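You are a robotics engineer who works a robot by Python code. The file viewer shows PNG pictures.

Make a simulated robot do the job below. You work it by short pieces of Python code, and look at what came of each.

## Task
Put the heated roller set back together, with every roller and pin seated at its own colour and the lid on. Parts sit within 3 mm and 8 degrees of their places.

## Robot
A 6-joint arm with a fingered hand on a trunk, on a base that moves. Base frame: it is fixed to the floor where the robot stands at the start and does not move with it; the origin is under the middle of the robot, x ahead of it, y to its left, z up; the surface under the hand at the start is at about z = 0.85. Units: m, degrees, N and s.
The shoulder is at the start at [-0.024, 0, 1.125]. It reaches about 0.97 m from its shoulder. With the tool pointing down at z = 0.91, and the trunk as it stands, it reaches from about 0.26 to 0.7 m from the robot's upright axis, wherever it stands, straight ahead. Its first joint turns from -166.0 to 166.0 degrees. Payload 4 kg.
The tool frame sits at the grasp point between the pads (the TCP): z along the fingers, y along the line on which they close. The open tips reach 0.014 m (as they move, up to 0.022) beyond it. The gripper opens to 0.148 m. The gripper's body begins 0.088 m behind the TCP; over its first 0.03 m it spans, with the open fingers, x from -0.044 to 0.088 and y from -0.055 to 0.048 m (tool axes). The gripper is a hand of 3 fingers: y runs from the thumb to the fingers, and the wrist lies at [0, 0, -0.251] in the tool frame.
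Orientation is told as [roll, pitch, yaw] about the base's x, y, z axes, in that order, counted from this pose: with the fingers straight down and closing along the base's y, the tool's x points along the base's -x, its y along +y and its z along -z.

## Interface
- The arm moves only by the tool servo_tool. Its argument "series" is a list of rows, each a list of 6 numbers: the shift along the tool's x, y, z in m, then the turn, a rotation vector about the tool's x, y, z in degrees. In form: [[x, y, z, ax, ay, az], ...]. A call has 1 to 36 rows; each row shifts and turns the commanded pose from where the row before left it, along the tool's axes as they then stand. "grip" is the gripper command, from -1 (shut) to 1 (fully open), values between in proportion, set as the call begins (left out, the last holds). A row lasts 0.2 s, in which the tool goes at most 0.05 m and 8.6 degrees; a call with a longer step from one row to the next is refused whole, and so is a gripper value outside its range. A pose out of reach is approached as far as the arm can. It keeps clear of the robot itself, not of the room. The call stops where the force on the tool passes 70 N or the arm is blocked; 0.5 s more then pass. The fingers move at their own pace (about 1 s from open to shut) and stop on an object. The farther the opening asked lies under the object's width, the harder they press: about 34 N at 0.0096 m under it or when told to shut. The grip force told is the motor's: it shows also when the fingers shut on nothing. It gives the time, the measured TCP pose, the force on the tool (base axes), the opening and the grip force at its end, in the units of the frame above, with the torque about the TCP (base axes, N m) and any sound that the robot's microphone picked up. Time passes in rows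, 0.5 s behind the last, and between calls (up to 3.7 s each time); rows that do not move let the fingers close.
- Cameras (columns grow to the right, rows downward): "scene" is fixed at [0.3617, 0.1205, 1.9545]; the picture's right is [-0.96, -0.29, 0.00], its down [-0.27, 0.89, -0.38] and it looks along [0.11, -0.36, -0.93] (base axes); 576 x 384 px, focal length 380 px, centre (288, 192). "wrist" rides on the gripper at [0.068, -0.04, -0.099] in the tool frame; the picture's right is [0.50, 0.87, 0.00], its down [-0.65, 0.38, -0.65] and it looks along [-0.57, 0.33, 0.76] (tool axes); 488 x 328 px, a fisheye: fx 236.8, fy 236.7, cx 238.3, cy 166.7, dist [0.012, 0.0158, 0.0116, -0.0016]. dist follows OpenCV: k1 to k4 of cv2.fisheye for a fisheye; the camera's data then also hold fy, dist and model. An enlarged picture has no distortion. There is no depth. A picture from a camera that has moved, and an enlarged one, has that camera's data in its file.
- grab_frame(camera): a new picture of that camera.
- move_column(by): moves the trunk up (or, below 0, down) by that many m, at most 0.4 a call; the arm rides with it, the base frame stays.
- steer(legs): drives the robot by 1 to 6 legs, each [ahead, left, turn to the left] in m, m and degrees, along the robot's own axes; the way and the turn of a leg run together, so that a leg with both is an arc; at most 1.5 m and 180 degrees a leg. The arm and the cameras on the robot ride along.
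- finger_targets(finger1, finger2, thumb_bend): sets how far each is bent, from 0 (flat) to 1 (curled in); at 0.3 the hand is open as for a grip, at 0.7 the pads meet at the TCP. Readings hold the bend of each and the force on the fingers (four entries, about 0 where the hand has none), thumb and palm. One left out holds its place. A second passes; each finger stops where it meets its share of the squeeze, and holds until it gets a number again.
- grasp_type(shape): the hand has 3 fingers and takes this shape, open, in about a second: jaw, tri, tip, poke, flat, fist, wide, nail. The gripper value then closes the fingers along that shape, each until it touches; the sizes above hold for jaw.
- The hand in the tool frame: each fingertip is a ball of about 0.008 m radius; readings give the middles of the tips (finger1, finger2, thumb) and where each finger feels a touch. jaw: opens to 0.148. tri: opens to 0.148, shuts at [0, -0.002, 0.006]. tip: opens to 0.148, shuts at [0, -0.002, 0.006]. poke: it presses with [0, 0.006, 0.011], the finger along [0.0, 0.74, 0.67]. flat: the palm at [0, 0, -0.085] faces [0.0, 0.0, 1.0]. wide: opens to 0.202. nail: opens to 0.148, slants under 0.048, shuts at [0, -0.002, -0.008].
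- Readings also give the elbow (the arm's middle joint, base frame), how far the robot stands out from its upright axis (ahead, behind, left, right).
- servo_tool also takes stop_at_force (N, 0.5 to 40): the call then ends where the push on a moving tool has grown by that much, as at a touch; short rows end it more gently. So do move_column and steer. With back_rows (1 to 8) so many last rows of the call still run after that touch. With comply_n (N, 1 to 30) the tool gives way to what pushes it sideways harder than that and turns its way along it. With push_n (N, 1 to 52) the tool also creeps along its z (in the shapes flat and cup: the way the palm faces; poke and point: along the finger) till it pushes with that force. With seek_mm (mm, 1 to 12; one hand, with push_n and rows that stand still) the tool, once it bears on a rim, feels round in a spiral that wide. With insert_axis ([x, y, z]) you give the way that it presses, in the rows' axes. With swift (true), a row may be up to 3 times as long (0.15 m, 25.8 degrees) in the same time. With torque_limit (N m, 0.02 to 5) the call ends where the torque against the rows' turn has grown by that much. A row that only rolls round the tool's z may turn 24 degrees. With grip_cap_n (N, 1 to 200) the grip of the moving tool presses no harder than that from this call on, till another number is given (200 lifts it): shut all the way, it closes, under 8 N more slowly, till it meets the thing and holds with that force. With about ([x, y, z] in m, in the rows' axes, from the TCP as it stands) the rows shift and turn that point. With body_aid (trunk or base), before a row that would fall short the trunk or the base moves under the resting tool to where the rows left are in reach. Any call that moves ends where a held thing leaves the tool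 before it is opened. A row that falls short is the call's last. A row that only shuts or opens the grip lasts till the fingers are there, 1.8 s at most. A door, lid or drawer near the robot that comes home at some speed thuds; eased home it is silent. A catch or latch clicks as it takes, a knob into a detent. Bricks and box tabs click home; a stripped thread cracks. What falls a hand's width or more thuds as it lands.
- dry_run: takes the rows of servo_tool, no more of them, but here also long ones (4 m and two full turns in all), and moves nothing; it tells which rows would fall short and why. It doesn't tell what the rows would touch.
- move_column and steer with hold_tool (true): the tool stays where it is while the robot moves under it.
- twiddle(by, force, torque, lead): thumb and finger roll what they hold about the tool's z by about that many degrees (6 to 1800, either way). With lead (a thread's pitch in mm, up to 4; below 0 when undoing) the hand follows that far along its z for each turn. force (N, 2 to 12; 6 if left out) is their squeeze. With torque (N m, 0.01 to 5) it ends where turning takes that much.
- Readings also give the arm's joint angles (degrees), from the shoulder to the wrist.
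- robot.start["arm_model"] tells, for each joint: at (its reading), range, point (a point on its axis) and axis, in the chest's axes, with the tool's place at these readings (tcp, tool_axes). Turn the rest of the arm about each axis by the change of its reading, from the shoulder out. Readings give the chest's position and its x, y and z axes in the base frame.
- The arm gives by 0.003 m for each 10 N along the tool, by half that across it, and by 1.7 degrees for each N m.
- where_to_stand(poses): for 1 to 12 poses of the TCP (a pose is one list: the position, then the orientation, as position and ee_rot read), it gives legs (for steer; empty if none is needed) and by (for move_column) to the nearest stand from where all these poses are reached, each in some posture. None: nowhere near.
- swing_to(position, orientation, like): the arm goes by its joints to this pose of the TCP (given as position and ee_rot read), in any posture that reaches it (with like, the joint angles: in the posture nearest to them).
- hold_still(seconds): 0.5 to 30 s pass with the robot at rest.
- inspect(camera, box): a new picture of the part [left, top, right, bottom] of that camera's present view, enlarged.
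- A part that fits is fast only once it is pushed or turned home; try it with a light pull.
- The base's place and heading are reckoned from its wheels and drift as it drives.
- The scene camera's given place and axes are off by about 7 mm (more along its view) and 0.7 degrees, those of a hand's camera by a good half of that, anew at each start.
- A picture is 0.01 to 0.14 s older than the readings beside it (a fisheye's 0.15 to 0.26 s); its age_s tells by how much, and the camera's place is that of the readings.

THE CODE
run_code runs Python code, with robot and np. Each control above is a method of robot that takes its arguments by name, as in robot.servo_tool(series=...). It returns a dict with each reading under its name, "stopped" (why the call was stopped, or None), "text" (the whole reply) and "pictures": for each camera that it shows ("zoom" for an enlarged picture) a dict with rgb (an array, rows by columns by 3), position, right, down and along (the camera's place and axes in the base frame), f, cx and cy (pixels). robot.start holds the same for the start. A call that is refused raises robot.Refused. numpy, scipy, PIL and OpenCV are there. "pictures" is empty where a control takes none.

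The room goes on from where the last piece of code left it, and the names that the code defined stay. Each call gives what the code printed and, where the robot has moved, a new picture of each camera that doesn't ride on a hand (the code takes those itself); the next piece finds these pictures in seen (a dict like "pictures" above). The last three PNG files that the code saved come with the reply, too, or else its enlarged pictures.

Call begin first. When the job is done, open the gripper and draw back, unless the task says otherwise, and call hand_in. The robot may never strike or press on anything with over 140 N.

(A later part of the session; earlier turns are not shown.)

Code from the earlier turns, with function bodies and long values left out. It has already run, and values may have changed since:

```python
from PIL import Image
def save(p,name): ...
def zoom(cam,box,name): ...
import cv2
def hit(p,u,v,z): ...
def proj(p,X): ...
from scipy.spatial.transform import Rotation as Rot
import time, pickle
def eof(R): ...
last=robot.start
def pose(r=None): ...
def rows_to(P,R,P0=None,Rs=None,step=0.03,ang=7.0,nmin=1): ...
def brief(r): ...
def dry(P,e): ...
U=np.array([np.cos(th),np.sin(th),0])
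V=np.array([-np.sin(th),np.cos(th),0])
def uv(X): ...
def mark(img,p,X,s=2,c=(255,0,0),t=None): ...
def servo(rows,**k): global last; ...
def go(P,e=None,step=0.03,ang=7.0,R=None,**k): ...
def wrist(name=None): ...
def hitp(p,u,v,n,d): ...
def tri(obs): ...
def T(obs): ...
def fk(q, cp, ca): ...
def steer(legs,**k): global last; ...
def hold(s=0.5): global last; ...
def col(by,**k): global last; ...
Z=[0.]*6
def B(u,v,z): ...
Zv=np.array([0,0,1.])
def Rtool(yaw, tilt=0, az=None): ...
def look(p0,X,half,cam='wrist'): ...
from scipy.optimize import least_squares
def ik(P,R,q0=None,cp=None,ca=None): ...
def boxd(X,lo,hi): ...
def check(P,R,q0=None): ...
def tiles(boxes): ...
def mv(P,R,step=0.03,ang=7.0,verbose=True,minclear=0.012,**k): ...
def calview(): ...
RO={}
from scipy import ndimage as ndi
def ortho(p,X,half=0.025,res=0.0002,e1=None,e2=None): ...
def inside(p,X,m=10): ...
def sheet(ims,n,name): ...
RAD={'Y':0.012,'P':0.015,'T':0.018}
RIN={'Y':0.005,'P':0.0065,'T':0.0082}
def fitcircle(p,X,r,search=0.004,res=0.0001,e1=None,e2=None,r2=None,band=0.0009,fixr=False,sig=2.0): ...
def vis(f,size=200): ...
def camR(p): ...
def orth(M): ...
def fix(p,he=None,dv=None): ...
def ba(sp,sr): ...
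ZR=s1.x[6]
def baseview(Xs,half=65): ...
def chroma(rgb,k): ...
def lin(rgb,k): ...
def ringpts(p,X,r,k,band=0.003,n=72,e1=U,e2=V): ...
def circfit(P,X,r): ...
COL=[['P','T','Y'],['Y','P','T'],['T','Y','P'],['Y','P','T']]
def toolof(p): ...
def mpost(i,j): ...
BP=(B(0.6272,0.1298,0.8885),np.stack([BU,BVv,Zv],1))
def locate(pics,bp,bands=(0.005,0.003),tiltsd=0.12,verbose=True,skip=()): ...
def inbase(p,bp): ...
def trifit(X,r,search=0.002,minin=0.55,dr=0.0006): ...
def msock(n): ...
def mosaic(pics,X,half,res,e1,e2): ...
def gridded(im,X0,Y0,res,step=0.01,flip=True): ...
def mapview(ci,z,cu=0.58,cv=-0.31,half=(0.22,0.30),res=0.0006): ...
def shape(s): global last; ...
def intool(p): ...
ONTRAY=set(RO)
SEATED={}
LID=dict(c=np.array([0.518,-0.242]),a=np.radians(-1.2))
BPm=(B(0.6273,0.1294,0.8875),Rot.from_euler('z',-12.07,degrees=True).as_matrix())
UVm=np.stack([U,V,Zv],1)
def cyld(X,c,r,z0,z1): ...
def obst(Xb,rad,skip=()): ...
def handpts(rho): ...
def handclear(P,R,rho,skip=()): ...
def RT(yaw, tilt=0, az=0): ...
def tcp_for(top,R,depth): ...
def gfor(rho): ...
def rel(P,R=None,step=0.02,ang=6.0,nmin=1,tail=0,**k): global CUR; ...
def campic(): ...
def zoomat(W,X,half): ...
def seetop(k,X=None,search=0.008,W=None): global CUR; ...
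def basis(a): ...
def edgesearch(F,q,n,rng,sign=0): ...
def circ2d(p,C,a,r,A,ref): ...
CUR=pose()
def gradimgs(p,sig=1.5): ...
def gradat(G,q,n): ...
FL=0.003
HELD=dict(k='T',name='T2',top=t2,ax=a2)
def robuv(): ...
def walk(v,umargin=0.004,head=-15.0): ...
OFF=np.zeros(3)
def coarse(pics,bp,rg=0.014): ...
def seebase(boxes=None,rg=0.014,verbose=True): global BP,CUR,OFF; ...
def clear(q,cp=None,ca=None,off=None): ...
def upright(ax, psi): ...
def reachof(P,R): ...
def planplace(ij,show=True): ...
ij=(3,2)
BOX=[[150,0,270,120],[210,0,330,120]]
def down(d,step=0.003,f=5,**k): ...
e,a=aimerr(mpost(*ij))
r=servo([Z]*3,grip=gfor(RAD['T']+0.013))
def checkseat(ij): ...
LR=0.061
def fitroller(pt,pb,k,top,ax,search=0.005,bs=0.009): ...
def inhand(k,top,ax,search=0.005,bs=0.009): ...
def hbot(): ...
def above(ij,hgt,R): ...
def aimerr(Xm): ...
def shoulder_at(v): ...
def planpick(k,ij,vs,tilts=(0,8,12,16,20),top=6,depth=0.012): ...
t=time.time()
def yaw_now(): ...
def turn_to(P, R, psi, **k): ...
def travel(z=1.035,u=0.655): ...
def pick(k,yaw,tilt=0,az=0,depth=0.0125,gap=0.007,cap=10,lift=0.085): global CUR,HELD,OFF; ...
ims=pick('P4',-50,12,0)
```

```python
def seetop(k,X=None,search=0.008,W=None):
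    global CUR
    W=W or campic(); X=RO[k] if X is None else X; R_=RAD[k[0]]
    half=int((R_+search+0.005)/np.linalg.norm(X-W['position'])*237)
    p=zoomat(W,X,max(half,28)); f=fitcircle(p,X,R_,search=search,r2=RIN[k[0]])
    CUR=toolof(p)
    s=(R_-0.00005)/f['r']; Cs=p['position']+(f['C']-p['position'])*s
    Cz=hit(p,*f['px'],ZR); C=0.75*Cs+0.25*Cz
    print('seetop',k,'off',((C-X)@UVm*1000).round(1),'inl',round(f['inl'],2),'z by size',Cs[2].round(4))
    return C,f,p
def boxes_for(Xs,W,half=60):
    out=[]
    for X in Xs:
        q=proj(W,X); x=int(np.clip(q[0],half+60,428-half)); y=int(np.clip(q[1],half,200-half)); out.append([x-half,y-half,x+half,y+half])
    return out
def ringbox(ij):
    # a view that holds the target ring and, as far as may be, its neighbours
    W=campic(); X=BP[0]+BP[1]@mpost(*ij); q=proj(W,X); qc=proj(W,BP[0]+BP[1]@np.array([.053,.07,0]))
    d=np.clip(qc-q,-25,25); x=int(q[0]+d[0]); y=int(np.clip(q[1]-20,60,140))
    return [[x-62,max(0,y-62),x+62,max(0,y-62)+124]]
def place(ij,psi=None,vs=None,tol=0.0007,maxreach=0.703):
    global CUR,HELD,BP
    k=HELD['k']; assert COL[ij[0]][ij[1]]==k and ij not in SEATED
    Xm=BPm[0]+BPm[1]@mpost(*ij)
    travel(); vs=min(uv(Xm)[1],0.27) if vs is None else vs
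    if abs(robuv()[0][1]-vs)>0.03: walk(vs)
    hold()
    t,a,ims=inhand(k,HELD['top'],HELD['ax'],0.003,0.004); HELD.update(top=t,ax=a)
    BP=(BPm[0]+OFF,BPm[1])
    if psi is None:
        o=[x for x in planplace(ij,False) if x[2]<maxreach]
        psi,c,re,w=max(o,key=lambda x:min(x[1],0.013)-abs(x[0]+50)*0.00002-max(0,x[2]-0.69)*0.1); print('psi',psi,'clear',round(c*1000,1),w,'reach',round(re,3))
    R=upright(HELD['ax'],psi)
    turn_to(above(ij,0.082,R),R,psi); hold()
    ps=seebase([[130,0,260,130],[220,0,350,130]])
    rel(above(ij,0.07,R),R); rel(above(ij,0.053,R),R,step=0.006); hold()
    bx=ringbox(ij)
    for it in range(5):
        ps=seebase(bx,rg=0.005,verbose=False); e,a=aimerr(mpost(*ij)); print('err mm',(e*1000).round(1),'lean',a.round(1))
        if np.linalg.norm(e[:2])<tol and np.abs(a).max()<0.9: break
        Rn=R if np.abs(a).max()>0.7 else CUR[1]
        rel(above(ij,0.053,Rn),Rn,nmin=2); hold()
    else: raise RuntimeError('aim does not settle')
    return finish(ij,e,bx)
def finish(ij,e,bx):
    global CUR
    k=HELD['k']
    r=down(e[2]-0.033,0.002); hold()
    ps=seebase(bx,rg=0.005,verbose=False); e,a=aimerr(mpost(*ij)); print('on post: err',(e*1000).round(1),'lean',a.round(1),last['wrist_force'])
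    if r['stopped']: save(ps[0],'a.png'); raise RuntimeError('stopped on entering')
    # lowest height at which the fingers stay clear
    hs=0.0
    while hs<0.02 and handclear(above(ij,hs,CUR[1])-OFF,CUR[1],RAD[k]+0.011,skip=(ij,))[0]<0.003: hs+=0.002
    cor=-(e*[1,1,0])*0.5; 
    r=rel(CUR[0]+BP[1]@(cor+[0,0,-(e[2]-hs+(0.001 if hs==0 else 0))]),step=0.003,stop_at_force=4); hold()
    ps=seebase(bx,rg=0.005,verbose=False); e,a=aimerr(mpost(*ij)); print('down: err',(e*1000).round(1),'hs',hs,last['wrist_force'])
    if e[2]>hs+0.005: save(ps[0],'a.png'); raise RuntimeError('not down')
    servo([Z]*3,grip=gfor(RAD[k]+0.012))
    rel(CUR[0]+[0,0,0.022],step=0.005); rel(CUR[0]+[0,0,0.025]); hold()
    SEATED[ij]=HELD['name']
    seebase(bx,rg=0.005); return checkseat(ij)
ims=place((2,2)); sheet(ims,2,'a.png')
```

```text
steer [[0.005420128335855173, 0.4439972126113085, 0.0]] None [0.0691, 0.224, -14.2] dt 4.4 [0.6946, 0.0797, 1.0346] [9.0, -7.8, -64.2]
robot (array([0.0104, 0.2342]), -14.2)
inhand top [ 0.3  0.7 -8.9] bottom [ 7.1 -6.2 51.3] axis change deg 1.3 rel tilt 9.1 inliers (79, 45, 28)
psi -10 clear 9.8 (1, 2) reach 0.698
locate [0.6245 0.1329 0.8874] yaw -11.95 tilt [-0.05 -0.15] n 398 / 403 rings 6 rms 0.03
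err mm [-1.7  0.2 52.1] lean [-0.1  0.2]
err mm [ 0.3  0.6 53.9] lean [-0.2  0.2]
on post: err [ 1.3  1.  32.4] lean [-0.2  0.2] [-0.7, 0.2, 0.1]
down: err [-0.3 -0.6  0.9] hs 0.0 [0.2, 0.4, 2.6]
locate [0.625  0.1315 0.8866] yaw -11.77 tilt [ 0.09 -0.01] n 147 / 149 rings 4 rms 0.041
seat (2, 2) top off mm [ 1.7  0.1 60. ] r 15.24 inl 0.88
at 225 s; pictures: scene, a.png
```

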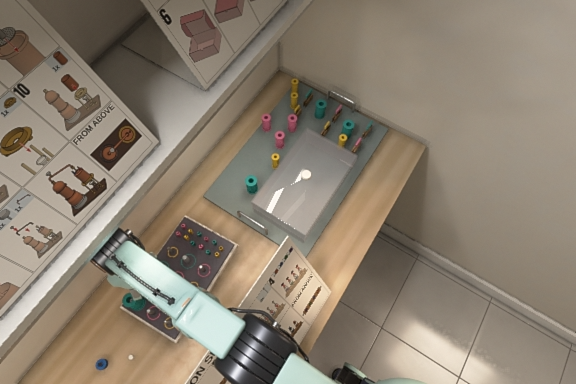

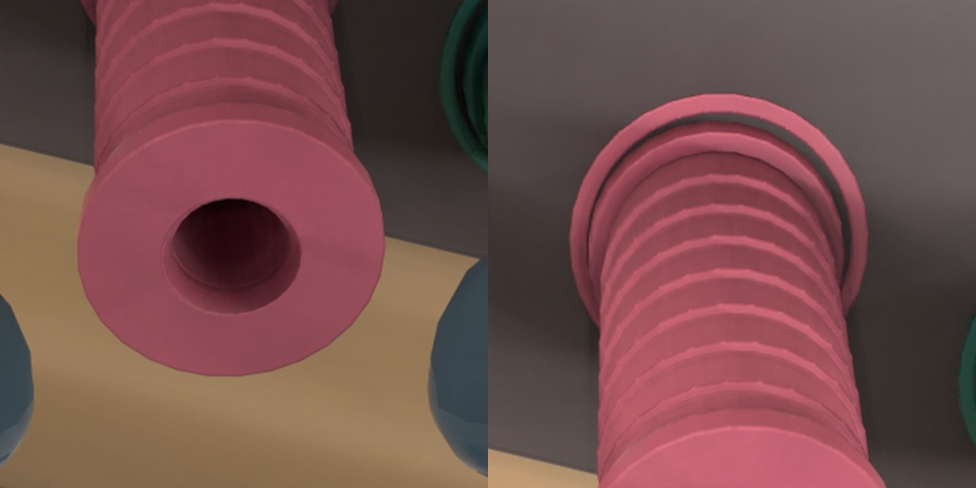

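```python
LR=0.062
def checkseat(ij):
    k=COL[ij[0]][ij[1]]; W=campic(); Xm=mpost(*ij)+[0,0,0.0617]; X=BP[0]+BP[1]@Xm; ps=[]
    for Y,m in ((X,0.008),(X-Zv*.06,0.008)):
        ps.append(inbase(zoomat(W,Y,max(30,int((RAD[k]+m)/np.linalg.norm(Y-W['position'])*237))),BP))
    f=fitcircle(ps[0],Xm,RAD[k],search=0.004,r2=RIN[k])
    Cs=ps[0]['position']+(f['C']-ps[0]['position'])*(RAD[k]-0.00005)/f['r']
    print('seat',ij,'top off mm',((f['C']-Xm)*1000).round(1),'by size',((Cs-Xm)*1000).round(1),'inl',round(f['inl'],2))
    return [ps[0]['rgb'],ps[1]['rgb']]
planpick('T4',(1,2),-0.29,tilts=(12,16));planpick('T1',(1,2),-0.16,tilts=(12,));planpick('Y3',(0,2),-0.29,tilts=(12,16));
```

```text
T4 {'yaw': -40, 'tilt': 12, 'az': -90, 'c': 14, 'w': 't2', 'reach': 0.645, 'cplace': 11}
T4 {'yaw': -40, 'tilt': 12, 'az': -60, 'c': 14, 'w': 'p2', 'reach': 0.621, 'cplace': 11}
T4 {'yaw': -30, 'tilt': 12, 'az': -60, 'c': 14, 'w': 'y1', 'reach': 0.621, 'cplace': 12}
T4 {'yaw': -30, 'tilt': 12, 'az': -90, 'c': 14, 'w': 't2', 'reach': 0.645, 'cplace': 11}
T4 {'yaw': -30, 'tilt': 12, 'az': 0, 'c': 14, 'w': 'y1', 'reach': 0.611, 'cplace': 10}
T4 {'yaw': -40, 'tilt': 16, 'az': -90, 'c': 14, 'w': 't2', 'reach': 0.64, 'cplace': 13}
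T1 {'yaw': -30, 'tilt': 12, 'az': 120, 'c': 11, 'w': 'lid', 'reach': 0.689, 'cplace': 10}
T1 {'yaw': -160, 'tilt': 12, 'az': -120, 'c': 9, 'w': 'lid', 'reach': 0.69, 'cplace': 11}
T1 {'yaw': -20, 'tilt': 12, 'az': 120, 'c': 8, 'w': 'lid', 'reach': 0.689, 'cplace': 10}
T1 {'yaw': -150, 'tilt': 12, 'az': -120, 'c': 8, 'w': 'lid', 'reach': 0.69, 'cplace': 10}
T1 {'yaw': -40, 'tilt': 12, 'az': -120, 'c': 9, 'w': 'lid', 'reach': 0.69, 'cplace': 3}
T1 {'yaw': -40, 'tilt': 12, 'az': -90, 'c': 5, 'w': 'lid', 'reach': 0.664, 'cplace': 11}
Y3 {'yaw': -80, 'tilt': 12, 'az': -60, 'c': 5, 'w': 't2', 'reach': 0.706, 'cplace': 12}
Y3 {'yaw': -90, 'tilt': 12, 'az': -60, 'c': 5, 'w': 'Y4', 'reach': 0.706, 'cplace': 13}
Y3 {'yaw': -80, 'tilt': 12, 'az': -30, 'c': 5, 'w': 't2', 'reach': 0.691, 'cplace': 13}
Y3 {'yaw': 30, 'tilt': 12, 'az': -60, 'c': 5, 'w': 'Y4', 'reach': 0.706, 'cplace': 13}
Y3 {'yaw': -90, 'tilt': 16, 'az': -30, 'c': 6, 'w': 'Y4', 'reach': 0.674, 'cplace': 14}
Y3 {'yaw': -90, 'tilt': 12, 'az': -30, 'c': 4, 'w': 'Y4', 'reach': 0.691, 'cplace': 12}
at 225 s; pictures: none, as the robot has not moved
```

```python
travel(); walk(-0.28); hold(); wrist('b.png')
ims=pick('T4',-30,12,-60); sheet(ims,2,'a.png')
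```

```text
steer [[-0.009998022408121768, -0.5144431043482012, 0.0]] None [-0.0686, -0.2804, -14.3] dt 5.4 [0.5519, -0.4441, 1.034] [6.7, -6.0, -24.6]
robot (array([ 0.0043, -0.2886]), -14.3)
seetop T4 off [ 2.7  1.4 -0.5] inl 0.73 z by size 0.9257
seetop T4 off [-0.8 -0.1  0. ] inl 0.91 z by size 0.9257
seetop T4 off [-1.2  0.5  0.4] inl 0.93 z by size 0.9263
grasp error mm [-0.9 -0.1  0.5]
gap 0.0311 [7.5, 8.3, 0.0, 0.0, 6.7, 0.0] [[0.0191, 0.0113, 0.0052], [-0.0184, 0.01, 0.0053], [-0.0005, -0.0221, 0.0041]]
inhand top [-1.8 -0.5 -8. ] bottom [ 7.   2.3 53.3] axis change deg 3.9 rel tilt 8.6 inliers (75, 44, 42)
at 246 s; pictures: scene, b.png, a.png
```

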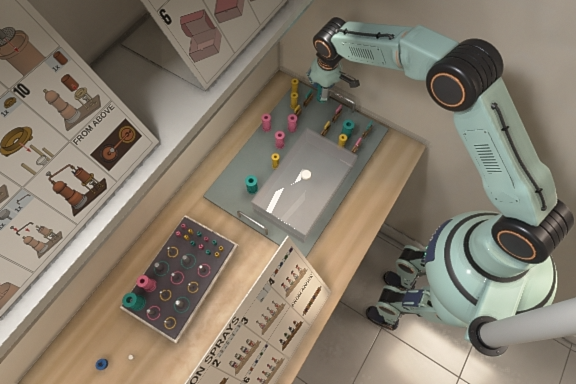

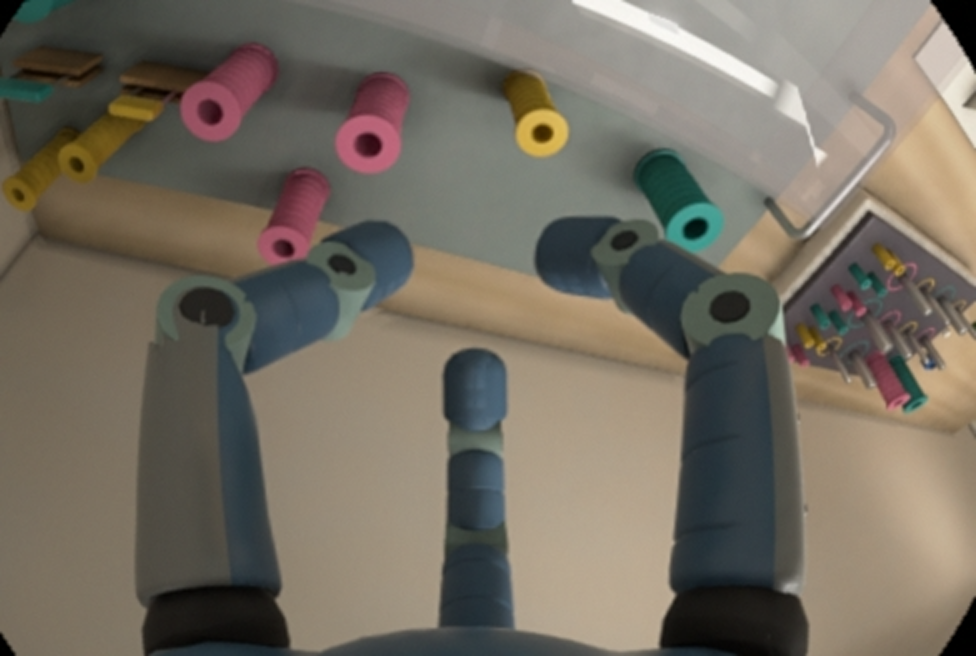

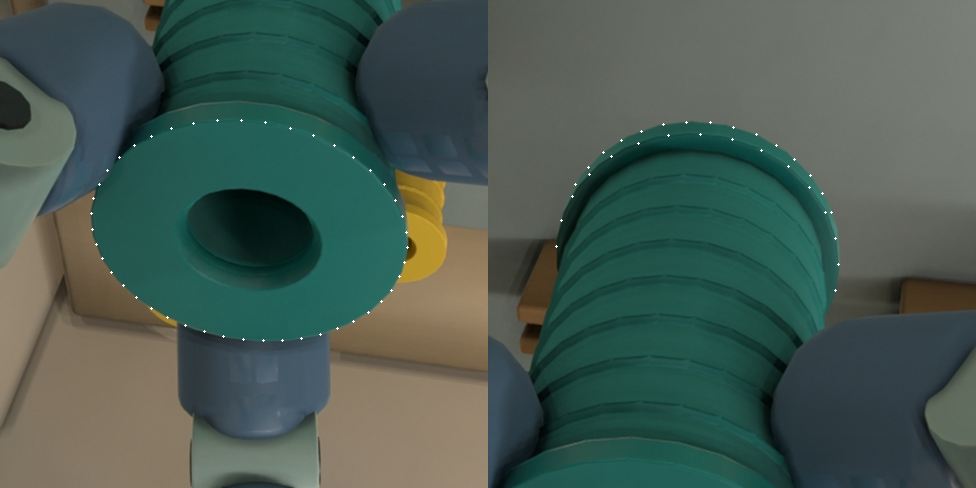

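```python
ims=place((1,2)); sheet(ims,2,'a.png')
```

```text
steer [[0.009662806544637415, 0.4757177482964034, 0.0]] None [0.0572, 0.189, -15.2] dt 5.0 [0.6815, 0.0172, 1.0343] [-6.2, -10.2, -45.1]
robot (array([0.0077, 0.1973]), -15.2)
inhand top [-1.8 -0.8 -7.7] bottom [ 7.1  2.5 53.6] axis change deg 0.5 rel tilt 8.8 inliers (82, 42, 42)
psi -10 clear 10.4 (0, 2) reach 0.699
locate [0.6219 0.1355 0.888 ] yaw -11.87 tilt [-0.02  0.07] n 399 / 406 rings 7 rms 0.031
err mm [ 0.3  0.7 54.8] lean [0.2 0.1]
err mm [ 0.2 -0.1 53. ] lean [0.1 0.1]
on post: err [ 0.8  0.6 33.7] lean [0.1 0.1] [-1.2, -0.5, 0.7]
down: err [ 0.1 -0.8 -0.8] hs 0.0 [0.6, 0.1, 2.9]
locate [0.6208 0.1364 0.8883] yaw -11.74 tilt [0.05 0.01] n 169 / 174 rings 6 rms 0.032
seat (1, 2) top off mm [ 0.  -0.4  0. ] by size [ 0.1 -0.4 -0.1] inl 0.9
at 270 s; pictures: scene, a.png
```

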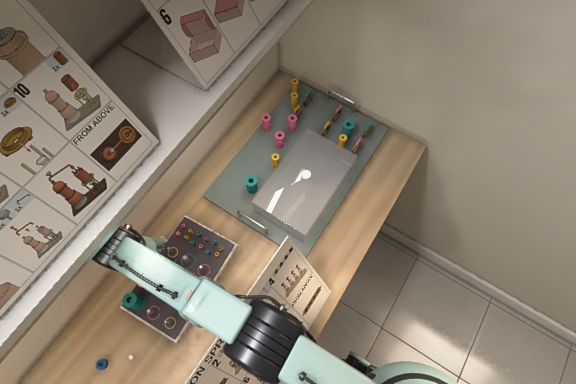

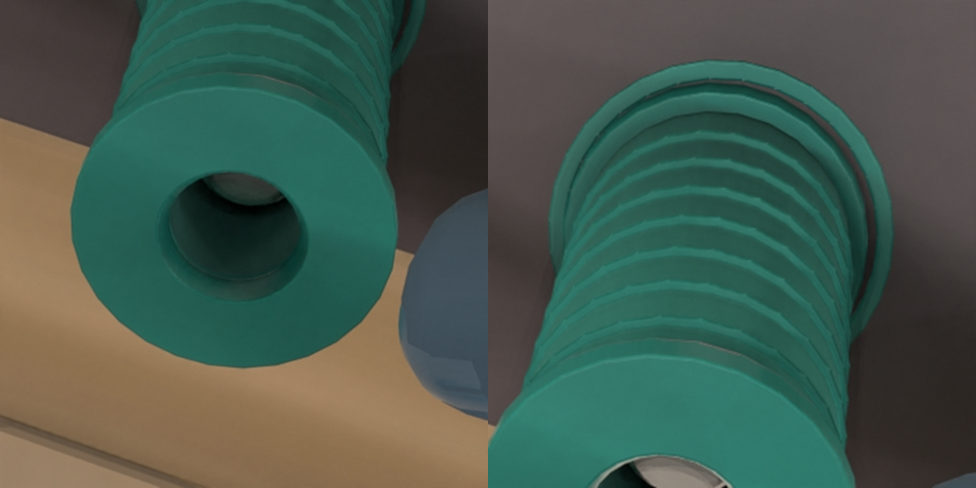

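```python
def walk(v,umargin=0.005,head=-15.0):
    (u0,v0),h=robuv(); o=OFF@UVm; u=0.0125+0.016*v-umargin+o[0]
    d=(u-u0)*U+(v+o[1]-v0)*V; a=np.radians(h)
    legs=[[round(float(d[0]*np.cos(a)+d[1]*np.sin(a)),4),round(float(-d[0]*np.sin(a)+d[1]*np.cos(a)),4),0.0]]
    if abs(h-head)>1.8: legs.append([0,0,head-h])
    steer(legs); print('robot',robuv(),'off',o)
planpick('Y1',(0,2),-0.26,tilts=(12,16),depth=0.011);planpick('Y2',(0,2),-0.28,tilts=(12,16));planpick('P3',(3,1),-0.28,tilts=(10,14));
```

```text
Y1 {'yaw': -150, 'tilt': 12, 'az': -180, 'c': 2, 'w': 'lid', 'reach': 0.698, 'cplace': 17}
Y1 {'yaw': -30, 'tilt': 12, 'az': 150, 'c': 1, 'w': 'lid', 'reach': 0.691, 'cplace': 10}
Y1 {'yaw': -150, 'tilt': 16, 'az': -150, 'c': 2, 'w': 'lid', 'reach': 0.706, 'cplace': 13}
Y1 {'yaw': -160, 'tilt': 16, 'az': -150, 'c': 1, 'w': 'lid', 'reach': 0.706, 'cplace': 14}
Y1 {'yaw': -150, 'tilt': 12, 'az': 150, 'c': 1, 'w': 'lid', 'reach': 0.691, 'cplace': 8}
Y1 {'yaw': -30, 'tilt': 12, 'az': -180, 'c': 2, 'w': 'lid', 'reach': 0.698, 'cplace': 3}
Y2 {'yaw': -30, 'tilt': 12, 'az': 90, 'c': 3, 'w': 'lid', 'reach': 0.544, 'cplace': 13}
Y2 {'yaw': -30, 'tilt': 12, 'az': 120, 'c': 2, 'w': 'lid', 'reach': 0.566, 'cplace': 14}
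Y2 {'yaw': -40, 'tilt': 16, 'az': 90, 'c': 3, 'w': 'lid', 'reach': 0.55, 'cplace': 14}
Y2 {'yaw': -30, 'tilt': 16, 'az': 90, 'c': 3, 'w': 'T3', 'reach': 0.55, 'cplace': 13}
Y2 {'yaw': -30, 'tilt': 16, 'az': 60, 'c': 2, 'w': 'lid', 'reach': 0.515, 'cplace': 17}
Y2 {'yaw': -40, 'tilt': 16, 'az': 120, 'c': 2, 'w': 'lid', 'reach': 0.579, 'cplace': 14}
P3 {'yaw': -40, 'tilt': 14, 'az': -30, 'c': 19, 'w': 'P2', 'reach': 0.695, 'cplace': 12}
P3 {'yaw': -50, 'tilt': 14, 'az': -30, 'c': 16, 'w': 'P2', 'reach': 0.695, 'cplace': 12}
P3 {'yaw': -30, 'tilt': 14, 'az': -30, 'c': 21, 'w': 'P1', 'reach': 0.695, 'cplace': 13}
P3 {'yaw': -90, 'tilt': 14, 'az': 0, 'c': 14, 'w': 'P1', 'reach': 0.69, 'cplace': 13}
P3 {'yaw': -20, 'tilt': 14, 'az': 0, 'c': 14, 'w': 'P1', 'reach': 0.69, 'cplace': 12}
P3 {'yaw': -60, 'tilt': 14, 'az': -30, 'c': 15, 'w': 'P2', 'reach': 0.695, 'cplace': 11}
at 270 s; pictures: none, as the robot has not moved
```

```python
servo([Z],grip=gfor(0.036))
travel(); walk(-0.24)
mv(B(0.60,-0.24,1.04)+OFF,RT(-30)); hold()
C,f,p=seetop('Y1',RO['Y1']+OFF,search=0.01); OFF=(C-RO['Y1'])*[1,1,0]; print(OFF@UVm)
KN=B(0.518,-0.242,0.970)+OFF
servo([Z],grip=1)
LV=[]
for (du,dv,yaw) in [(-0.03,0,-30),(0,0.04,-120)]:
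    mv(KN+B(du,dv,0.06),RT(yaw)); hold(); W=campic(); LV.append((W,zoomat(W,KN-Zv*.01,45)))
sheet([LV[0][0]['rgb'],LV[1][0]['rgb']],2,'a.png'); sheet([LV[0][1]['rgb'],LV[1][1]['rgb']],2,'b.png')
obs=[]
for W,p in LV:
    f=fitcircle(p,KN,0.014,search=0.007,band=0.0015); print(uv(f['C']-OFF),f['r'],f['inl']); obs.append((p,f['px']))
X,e=tri(obs); print(uv(X-OFF),e)
```

```text
steer [[-0.0063, -0.4302, 0.0]] None [-0.0624, -0.2338, -14.9] dt 4.2 [0.5615, -0.3899, 1.0345] [-3.0, -8.0, -23.7]
robot (array([-0.0015, -0.242 ]), -14.9) off [-0.0068  0.0073  0.    ]
seetop Y1 off [ 2.6  1.6 -0.3] inl 0.97 z by size 0.9259
[-0.0042  0.0089  0.    ]
[ 0.5154 -0.2429  0.97  ] 0.014260295941973837 0.5777777777777777
[ 0.5164 -0.2418  0.97  ] 0.014413009877223068 0.37777777777777777
[ 0.5164 -0.2429  0.9685] [array([ 0. , -0.1]), array([0., 0.])]
at 285 s; pictures: scene, a.png, b.png
```

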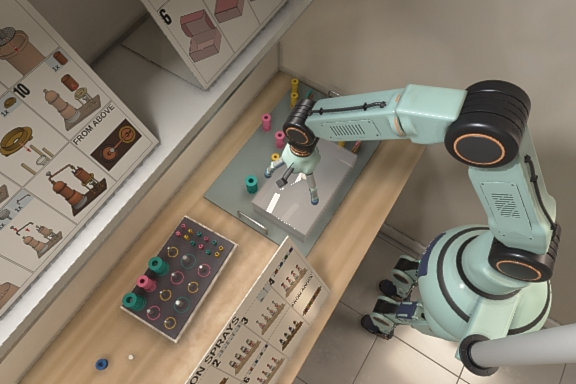

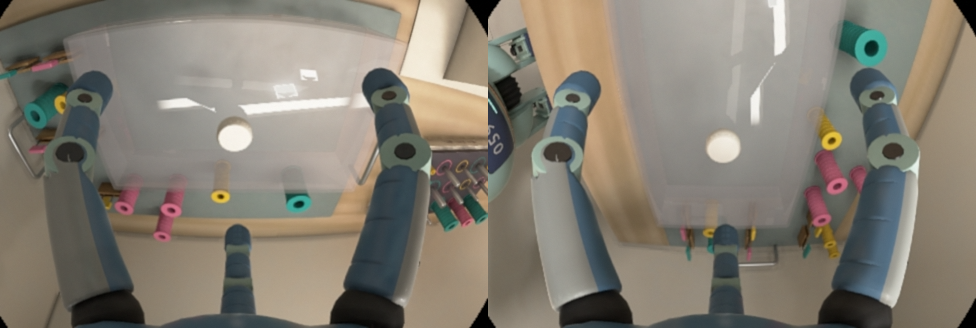

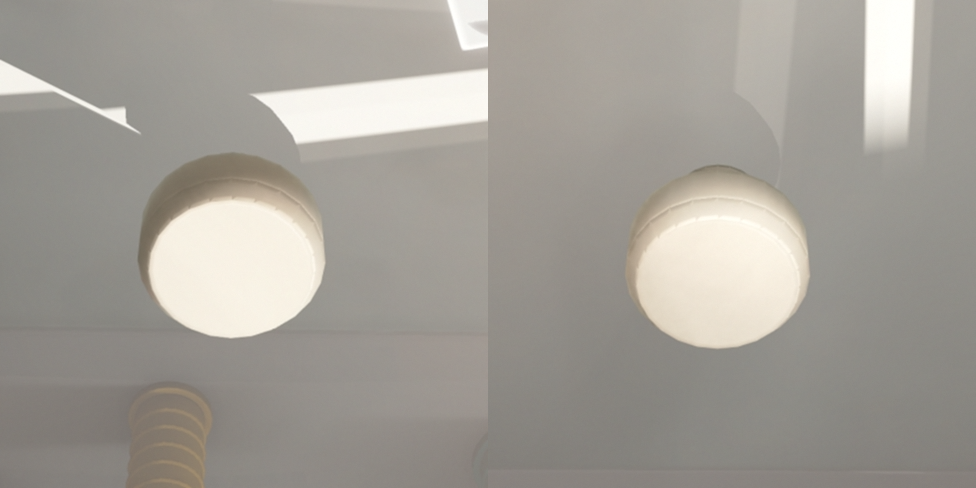

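```python
KN=X.copy(); KN[2]=0.970
mv(KN+B(0,0.10,0.035),RT(-120)); hold(); W=campic(); p=zoomat(W,KN-Zv*.012,40)
d=KN-p['position']; d[2]=0; d/=np.linalg.norm(d); e1=np.cross(d,Zv)
im=ortho(p,KN-Zv*0.012,(0.03,0.035),0.0001,e1,-Zv)[0].copy()
for t in range(-10,45,5): y=230+t*10; cv2.line(im,(295,y),(305,y),(0,0,255),1); cv2.putText(im,str(970-t),(308,y+4),0,0.35,(0,0,255),1)
for t in range(-20,21,5): cv2.line(im,(300+t*10,280),(300+t*10,290),(255,0,0),1)
Image.fromarray(im).save('a.png'); save(p,'b.png'); print(uv(p['position']-KN))
ims=[gridded(ortho(w,B(0.518,-0.242,0.946)+OFF,(0.12,0.18),0.0005,U,-V)[0],0.518,-0.242,0.0005,0.02) for w in (LV[0][0],LV[1][0],W)]
sheet(ims,3,'c.png')
```

```text
[0.0003 0.1765 0.1376]
at 286 s; pictures: scene, a.png, b.png, c.png
```

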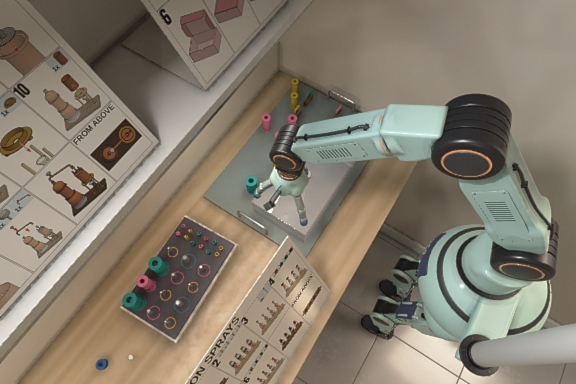

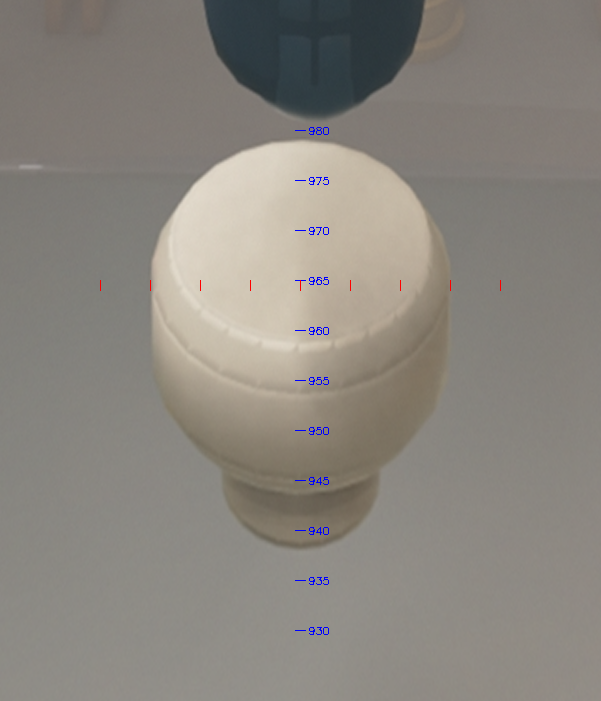

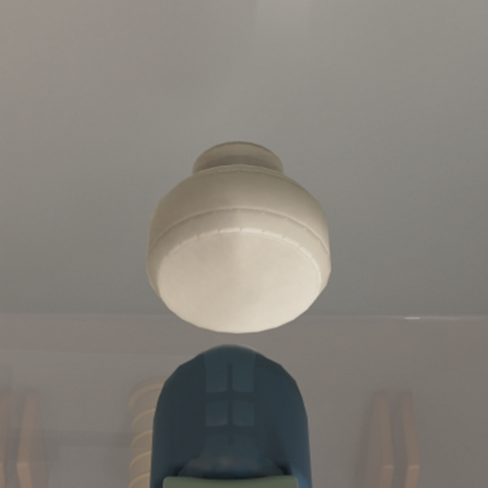

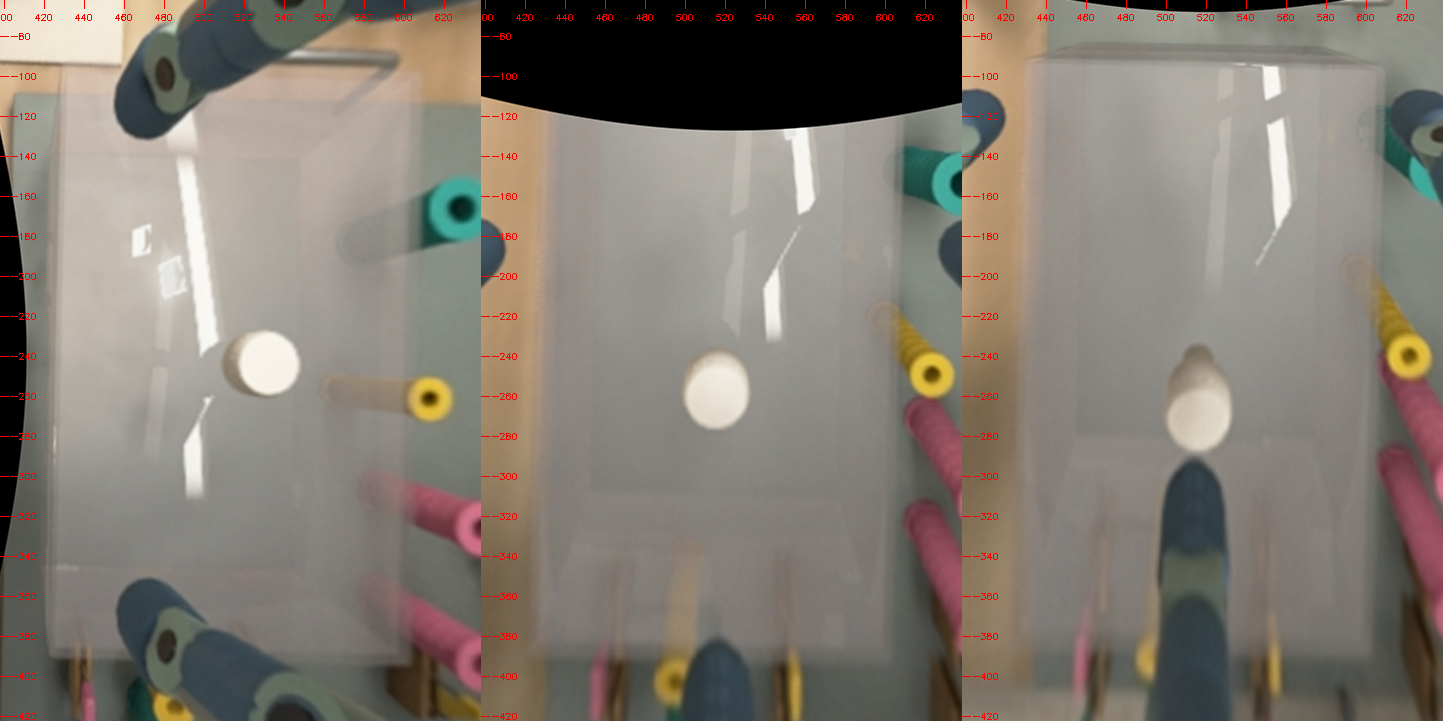

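```python
def seeknob(X,search=0.005):
    global CUR
    W=campic(); p=zoomat(W,X,int((0.021+search)/np.linalg.norm(X-W['position'])*237)); CUR=toolof(p)
    f=fitcircle(p,X,0.013,search=search,band=0.0007)
    Cs=p['position']+(f['C']-p['position'])*0.0129/f['r']
    print('knob off',((f['C']-X)@UVm*1000).round(1),'r',round(f['r']*1000,2),'inl',round(f['inl'],2),'z by size',Cs[2].round(4))
    return f['C'],f,p
KN[2]=0.9695
Rk=RT(-90); servo([Z],grip=gfor(0.031))
mv(KN+[0,0,0.05],Rk); mv(KN+[0,0,0.022],Rk); hold()
C,f,p=seeknob(KN); v1=vis(f,300)
rel(C+[0,0,0.018],Rk); r=rel(C-[0,0,0.0045],step=0.004,stop_at_force=4); hold()
C,f,p=seeknob(C,0.003); print((C-CUR[0])@UVm*1000); sheet([v1,vis(f,300)],2,'a.png'); wrist('b.png'); print(brief(last))
```

```text
knob off [ 0.2 -0.9  0. ] r 12.98 inl 0.73 z by size 0.9702
knob off [ 0.2 -0.4  0. ] r 13.16 inl 0.82 z by size 0.9713
[1.556  1.8331 5.0793]
{'stopped': None, 'position': [0.4339, -0.3583, 0.9645], 'ee_rot': [-0.1, -0.2, -104.4], 'wrist_force': [-0.6, 0.3, 0.0], 'finger_gap': 0.0454, 'grip_force': 0.1, 'joint angles': [-0.8, 33.1, 0.0, 100.2, -0.2, 42.8, 0.7]}
at 294 s; pictures: scene, a.png, b.png
```

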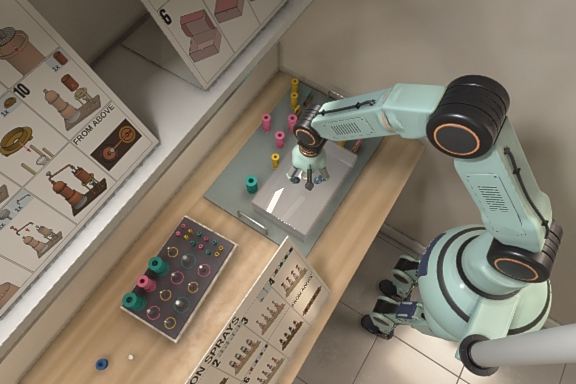

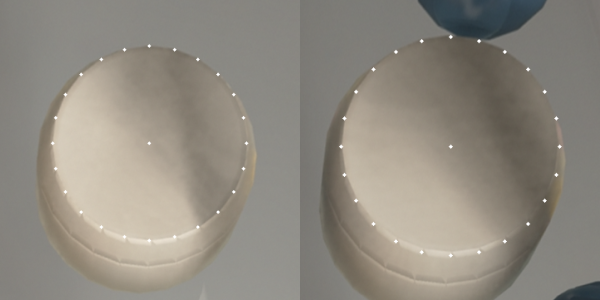

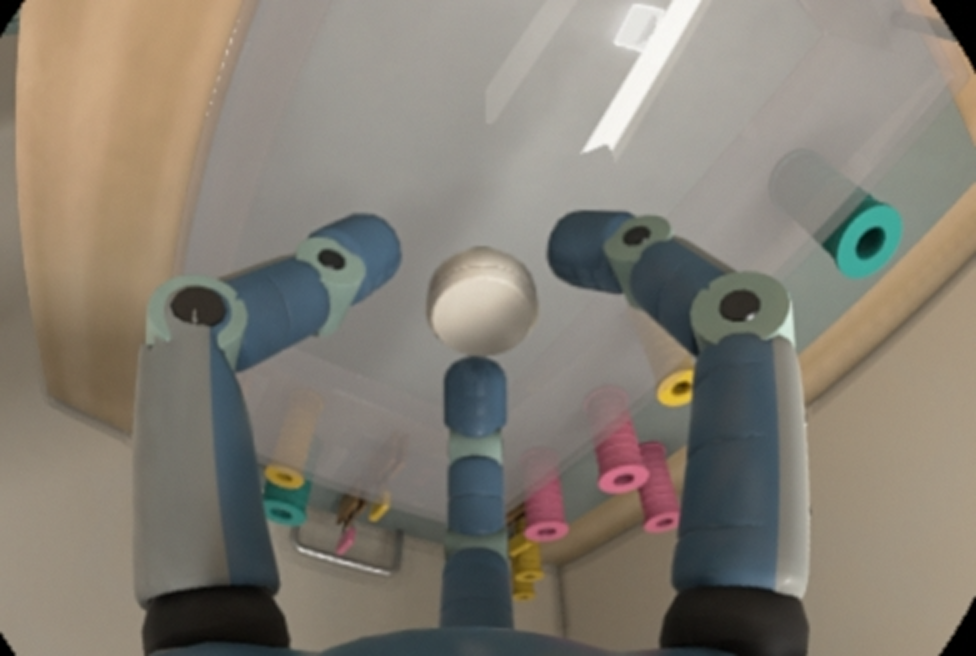

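```python
rel(C-[0,0,0.0045],nmin=2); f0=hold(1.0); print(f0['text'].split('\n')[3:6])
servo([Z]*2,grip=-1,grip_cap_n=20); r=servo([Z]*3); print(r['finger_gap'],r['finger forces'],r['fingertips'],r.get('touch'),r.get('mean force'))
rel(CUR[0]+[0,0,0.008],step=0.002); r=hold(1.5); print(r['text'])
C2,f,p=seeknob(C+[0,0,0.008],0.004); print((C2-CUR[0])@CUR[1]*1000); wrist('a.png'); zoom('scene',[235,115,375,255],'b.png')
```

```text
['wrist_force: [-1.0, -0.2, -0.6]', 'mean force: [0.01, -0.11, 0.21]', 'torque: [-0.02, -0.01, -0.04]']
0.0259 [13.6, 11.2, 0.1, 0.1, 12.8, 0.0] [[0.0174, 0.0093, 0.0057], [-0.0153, 0.0085, 0.0048], [-0.0001, -0.0209, 0.0056]] [[0.0124, 0.0072, 0.0061], [-0.0119, 0.006, 0.0051], [0.001, -0.016, 0.006]] [0.31, 0.12, 0.1]
time_s: 300.5
position: [0.4366, -0.3571, 0.971]
ee_rot: [-0.1, -0.2, -104.4]
wrist_force: [0.8, 0.1, -2.6]
mean force: [-0.02, 0.04, -2.46]
torque: [-0.01, -0.04, -0.01]
finger_gap: 0.0263
grip_force: 20.1
shape: jaw
bend: [0.64, 0.65, 0.62]
finger forces: [18.9, 16.0, 0.1, 0.0, 18.0, 0.1]
fingertips: [[0.0159, 0.0121, 0.0066], [-0.0165, 0.0085, 0.0051], [-0.0005, -0.0195, 0.0048]]
touch: [[0.0127, 0.0075, 0.0059], [-0.0123, 0.0068, 0.0045], [0.001, -0.0156, 0.0048]]
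joint angles: [-0.9, 32.6, 0.0, 99.4, -0.2, 44.1, 0.8]
elbow: [0.1758, -0.2916, 1.4456]
trunk travel left (down, up): [-0.315, 0.002]
robot x, y, heading: [-0.0623, -0.2336, -14.9]
stands out: [0.563, 0.26, 0.36, 0.26]
chest position: [-0.097, -0.2254, 1.1701]
chest axes: [[0.9647, -0.2536, -0.0711], [0.2542, 0.9671, 0.0], [0.0688, -0.0181, 0.9975]]
stops so far: 1
knob off [ 1.5 -0.7  0. ] r 13.08 inl 0.74 z by size 0.9788
[-0.3874 -0.1045 -4.8069]
at 301 s; pictures: scene, a.png, b.png
```

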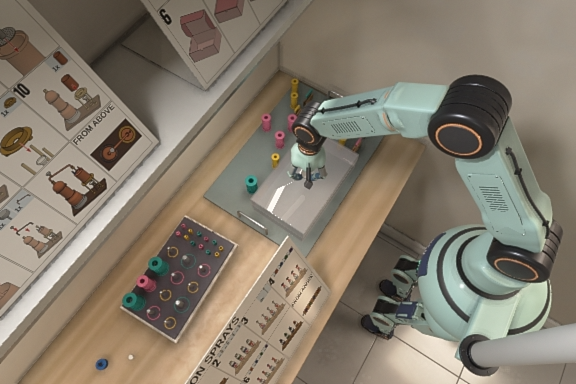

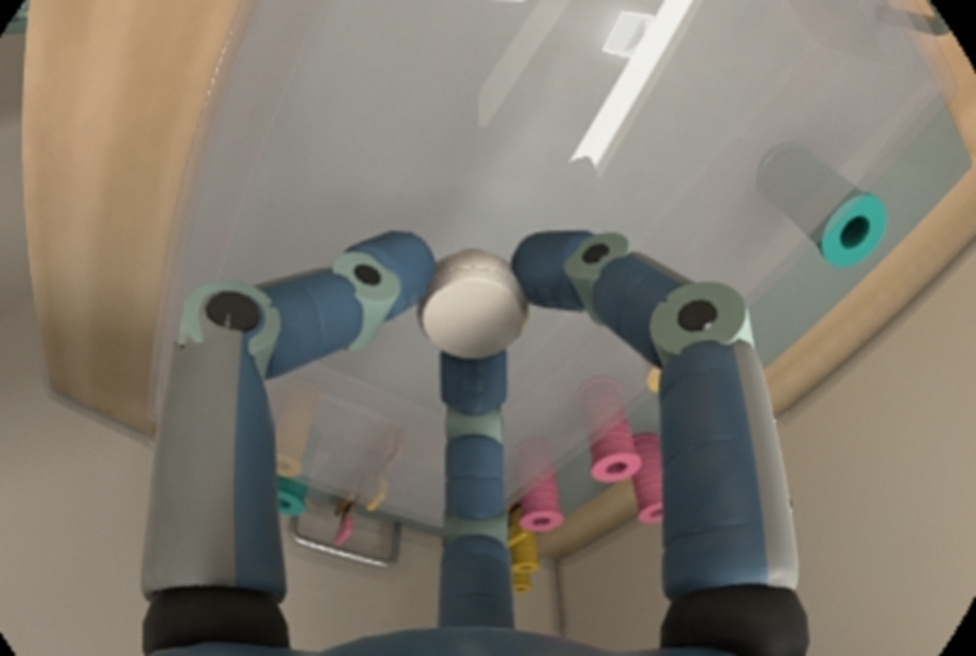

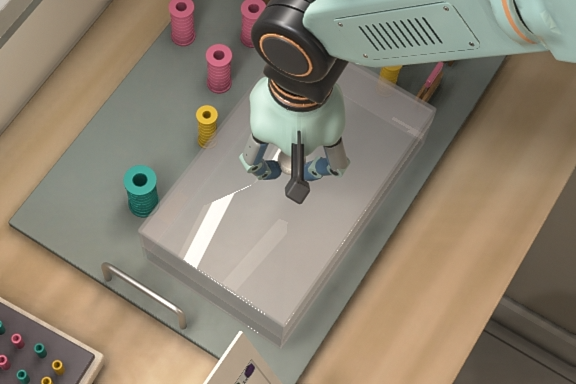

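```python
rel(CUR[0]+B(-0.025,0.017,0),step=0.006,stop_at_force=4)
r=rel(CUR[0]-[0,0,0.011],step=0.0015,stop_at_force=3.5); r=hold(1.0); print(brief(r),r['text'].split('\n')[4])
servo([Z]*3,grip=gfor(0.031)); rel(CUR[0]+[0,0,0.03],step=0.006); hold()
C,f,p=seeknob(KN+B(-0.025,0.017,0),0.005); KNm=C-OFF; print(uv(KNm)); LID['c']=uv(KNm)[:2]
mv(B(0.60,-0.24,1.035)+OFF,RT(-50)); 
planpick('Y1',(0,2),-0.24,tilts=(12,));
```

```text
STOPPED stopped in row 8: the force on the tool changed by as much as was asked; the commanded pose now lies on the row's line, as far along as the tool got
{'stopped': None, 'position': [0.4159, -0.3336, 0.9642], 'ee_rot': [-0.1, -0.1, -104.4], 'wrist_force': [-0.1, 0.4, -2.5], 'finger_gap': 0.0263, 'grip_force': 20.0, 'joint angles': [-3.0, 30.5, 0.0, 105.3, -0.4, 40.2, 3.0]} mean force: [0.18, 0.16, -2.23]
knob off [ 0.2 -0.6  0. ] r 12.92 inl 0.69 z by size 0.9697
[ 0.4916 -0.2266  0.9695]
Y1 {'yaw': -40, 'tilt': 12, 'az': -90, 'c': 16, 'w': 'lid', 'reach': 0.645, 'cplace': 12}
Y1 {'yaw': -40, 'tilt': 12, 'az': 120, 'c': 15, 'w': 'lid', 'reach': 0.674, 'cplace': 14}
Y1 {'yaw': -30, 'tilt': 12, 'az': 90, 'c': 16, 'w': 'lid', 'reach': 0.649, 'cplace': 13}
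Y1 {'yaw': -30, 'tilt': 12, 'az': 120, 'c': 22, 'w': 'lid', 'reach': 0.674, 'cplace': 14}
Y1 {'yaw': -20, 'tilt': 12, 'az': 90, 'c': 15, 'w': 'lid', 'reach': 0.649, 'cplace': 13}
Y1 {'yaw': -20, 'tilt': 12, 'az': 120, 'c': 20, 'w': 'lid', 'reach': 0.674, 'cplace': 14}
at 310 s; pictures: scene, 575_zoom.png
```

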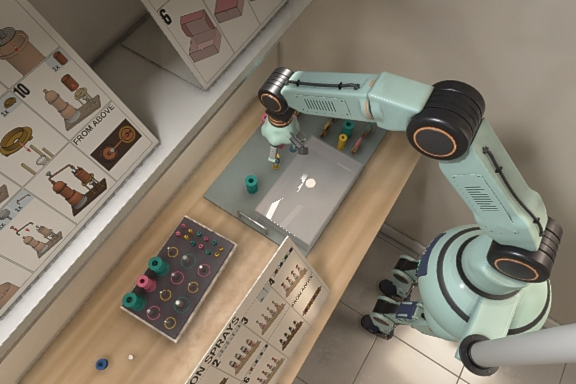

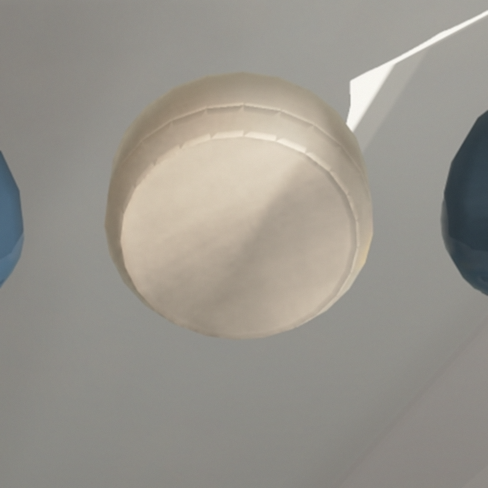

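```python
ims=pick('Y1',-40,13,-80,depth=0.012); ims+=place((0,2)); sheet(ims,4,'a.png')
```

```text
seetop Y1 off [-1.4 -0.   0.4] inl 0.81 z by size 0.9269
seetop Y1 off [-1.  -1.8 -0.5] inl 0.92 z by size 0.9263
seetop Y1 off [ 0.5  0.8 -0.4] inl 0.97 z by size 0.9257
grasp error mm [-0.1  1.8 -0.6]
seetop Y1 off [-0.5  1.4 -0.8] inl 0.97 z by size 0.9247
grasp error mm [ 0.7  0.4 -0.4]
gap 0.0165 [7.8, 8.3, 0.0, 0.2, 8.0, 0.0] [[0.0126, 0.0074, 0.0056], [-0.0136, 0.008, 0.0056], [0.0007, -0.0142, 0.0053]]
inhand top [-2.7 -0.  -6.8] bottom [ 5.   3.6 54.6] axis change deg 5.6 rel tilt 7.8 inliers (84, 45, 43)
steer [[0.0034, 0.3847, 0.0]] None [0.0391, 0.1292, -14.9] dt 3.9 [0.6627, -0.0356, 1.0337] [-8.3, -10.0, -54.3]
robot (array([0.0053, 0.1349]), -14.9) off [-0.0056  0.0088  0.    ]
inhand top [-2.2 -0.1 -7.1] bottom [ 4.2  2.7 54.5] axis change deg 1.4 rel tilt 6.4 inliers (78, 45, 28)
Traceback (most recent call last):
  File "code58", line 1, in <module>
    ims=pick('Y1',-40,13,-80,depth=0.012); ims+=place((0,2)); sheet(ims,4,'a.png')
                                                ~~~~~^^^^^^^
  File "code48", line 32, in place
    psi,c,re,w=max(o,key=lambda x:min(x[1],0.013)-abs(x[0]+50)*0.00002-max(0,x[2]-0.69)*0.1); print('psi',psi,'clear',round(c*1000,1),w,'reach',round(re,3))
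               ~~~^^^^^^^^^^^^^^^^^^^^^^^^^^^^^^^^^^^^^^^^^^^^^^^^^^^^^^^^^^^^^^^^^^^^^^^^^^
ValueError: max() iterable argument is empty
at 330 s; pictures: scene, 604_zoom.png, 610_zoom.png, 611_zoom.png
```

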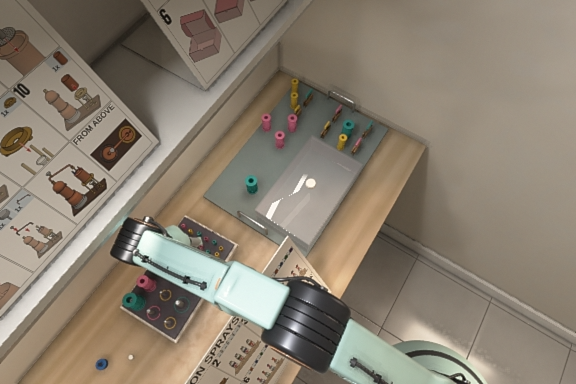

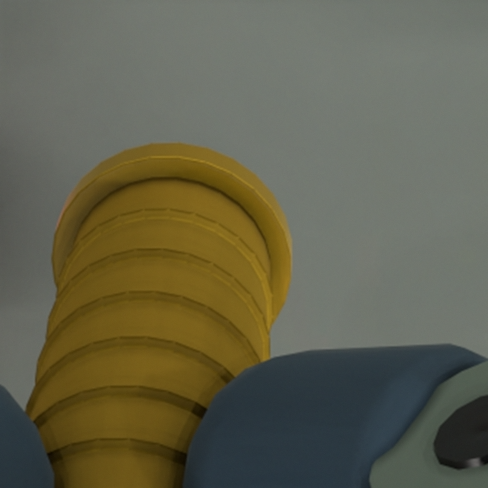

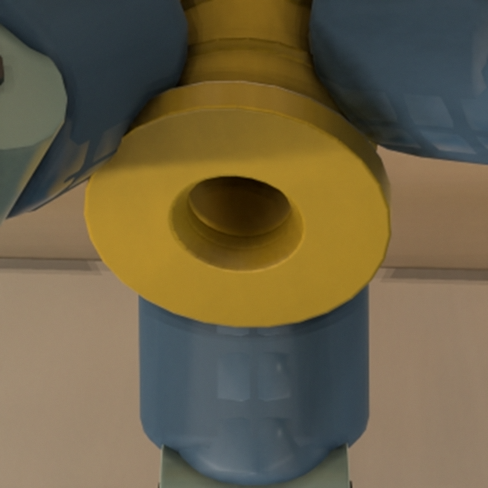

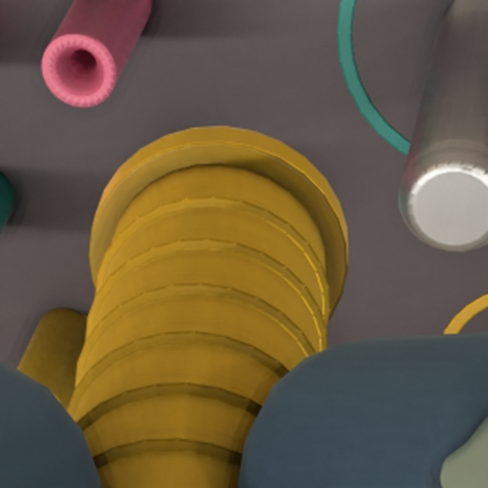

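```python
ps=seebase([[130,0,260,130],[220,0,350,130]]); planplace((0,2)); t,a,ims=inhand('Y',HELD['top'],HELD['ax'],0.003,0.004); sheet(ims,2,'a.png'); print(robuv(),OFF@UVm)
```

```text
locate [0.6197 0.139  0.8871] yaw -11.61 tilt [ 0.2  -0.03] n 337 / 341 rings 6 rms 0.031
-210: -3 0.749 | -200: -3 0.753 | -190: -1 0.756 | -180: -3 0.759 | -170: -3 0.760 | -160: -2 0.761 | -150: 1 0.761 | -140: 5 0.760 | -130: 10 0.758 | -120: 15 0.755 | -110: 14 0.752 | -100: 8 0.748 | -90: 2 0.743 | -80: -2 0.739 | -70: -6 0.734 | -60: -7 0.729 | -50: -6 0.724 | -40: -3 0.719 | -30: 1 0.714 | -20: 6 0.710 | -10: 12 0.707 | 0: 18 0.705 | 10: 14 0.703 | 20: 9 0.702 | 30: 5 0.702 | 40: 2 0.704 | 50: -0 0.706 | 60: -1 0.708
inhand top [-2.2 -0.1 -7.1] bottom [ 4.2  2.7 54.5] axis change deg 0.0 rel tilt 6.4 inliers (78, 45, 27)
(array([0.0052, 0.1351]), -14.9) [-0.0081  0.01    0.    ]
at 330 s; pictures: a.png
```

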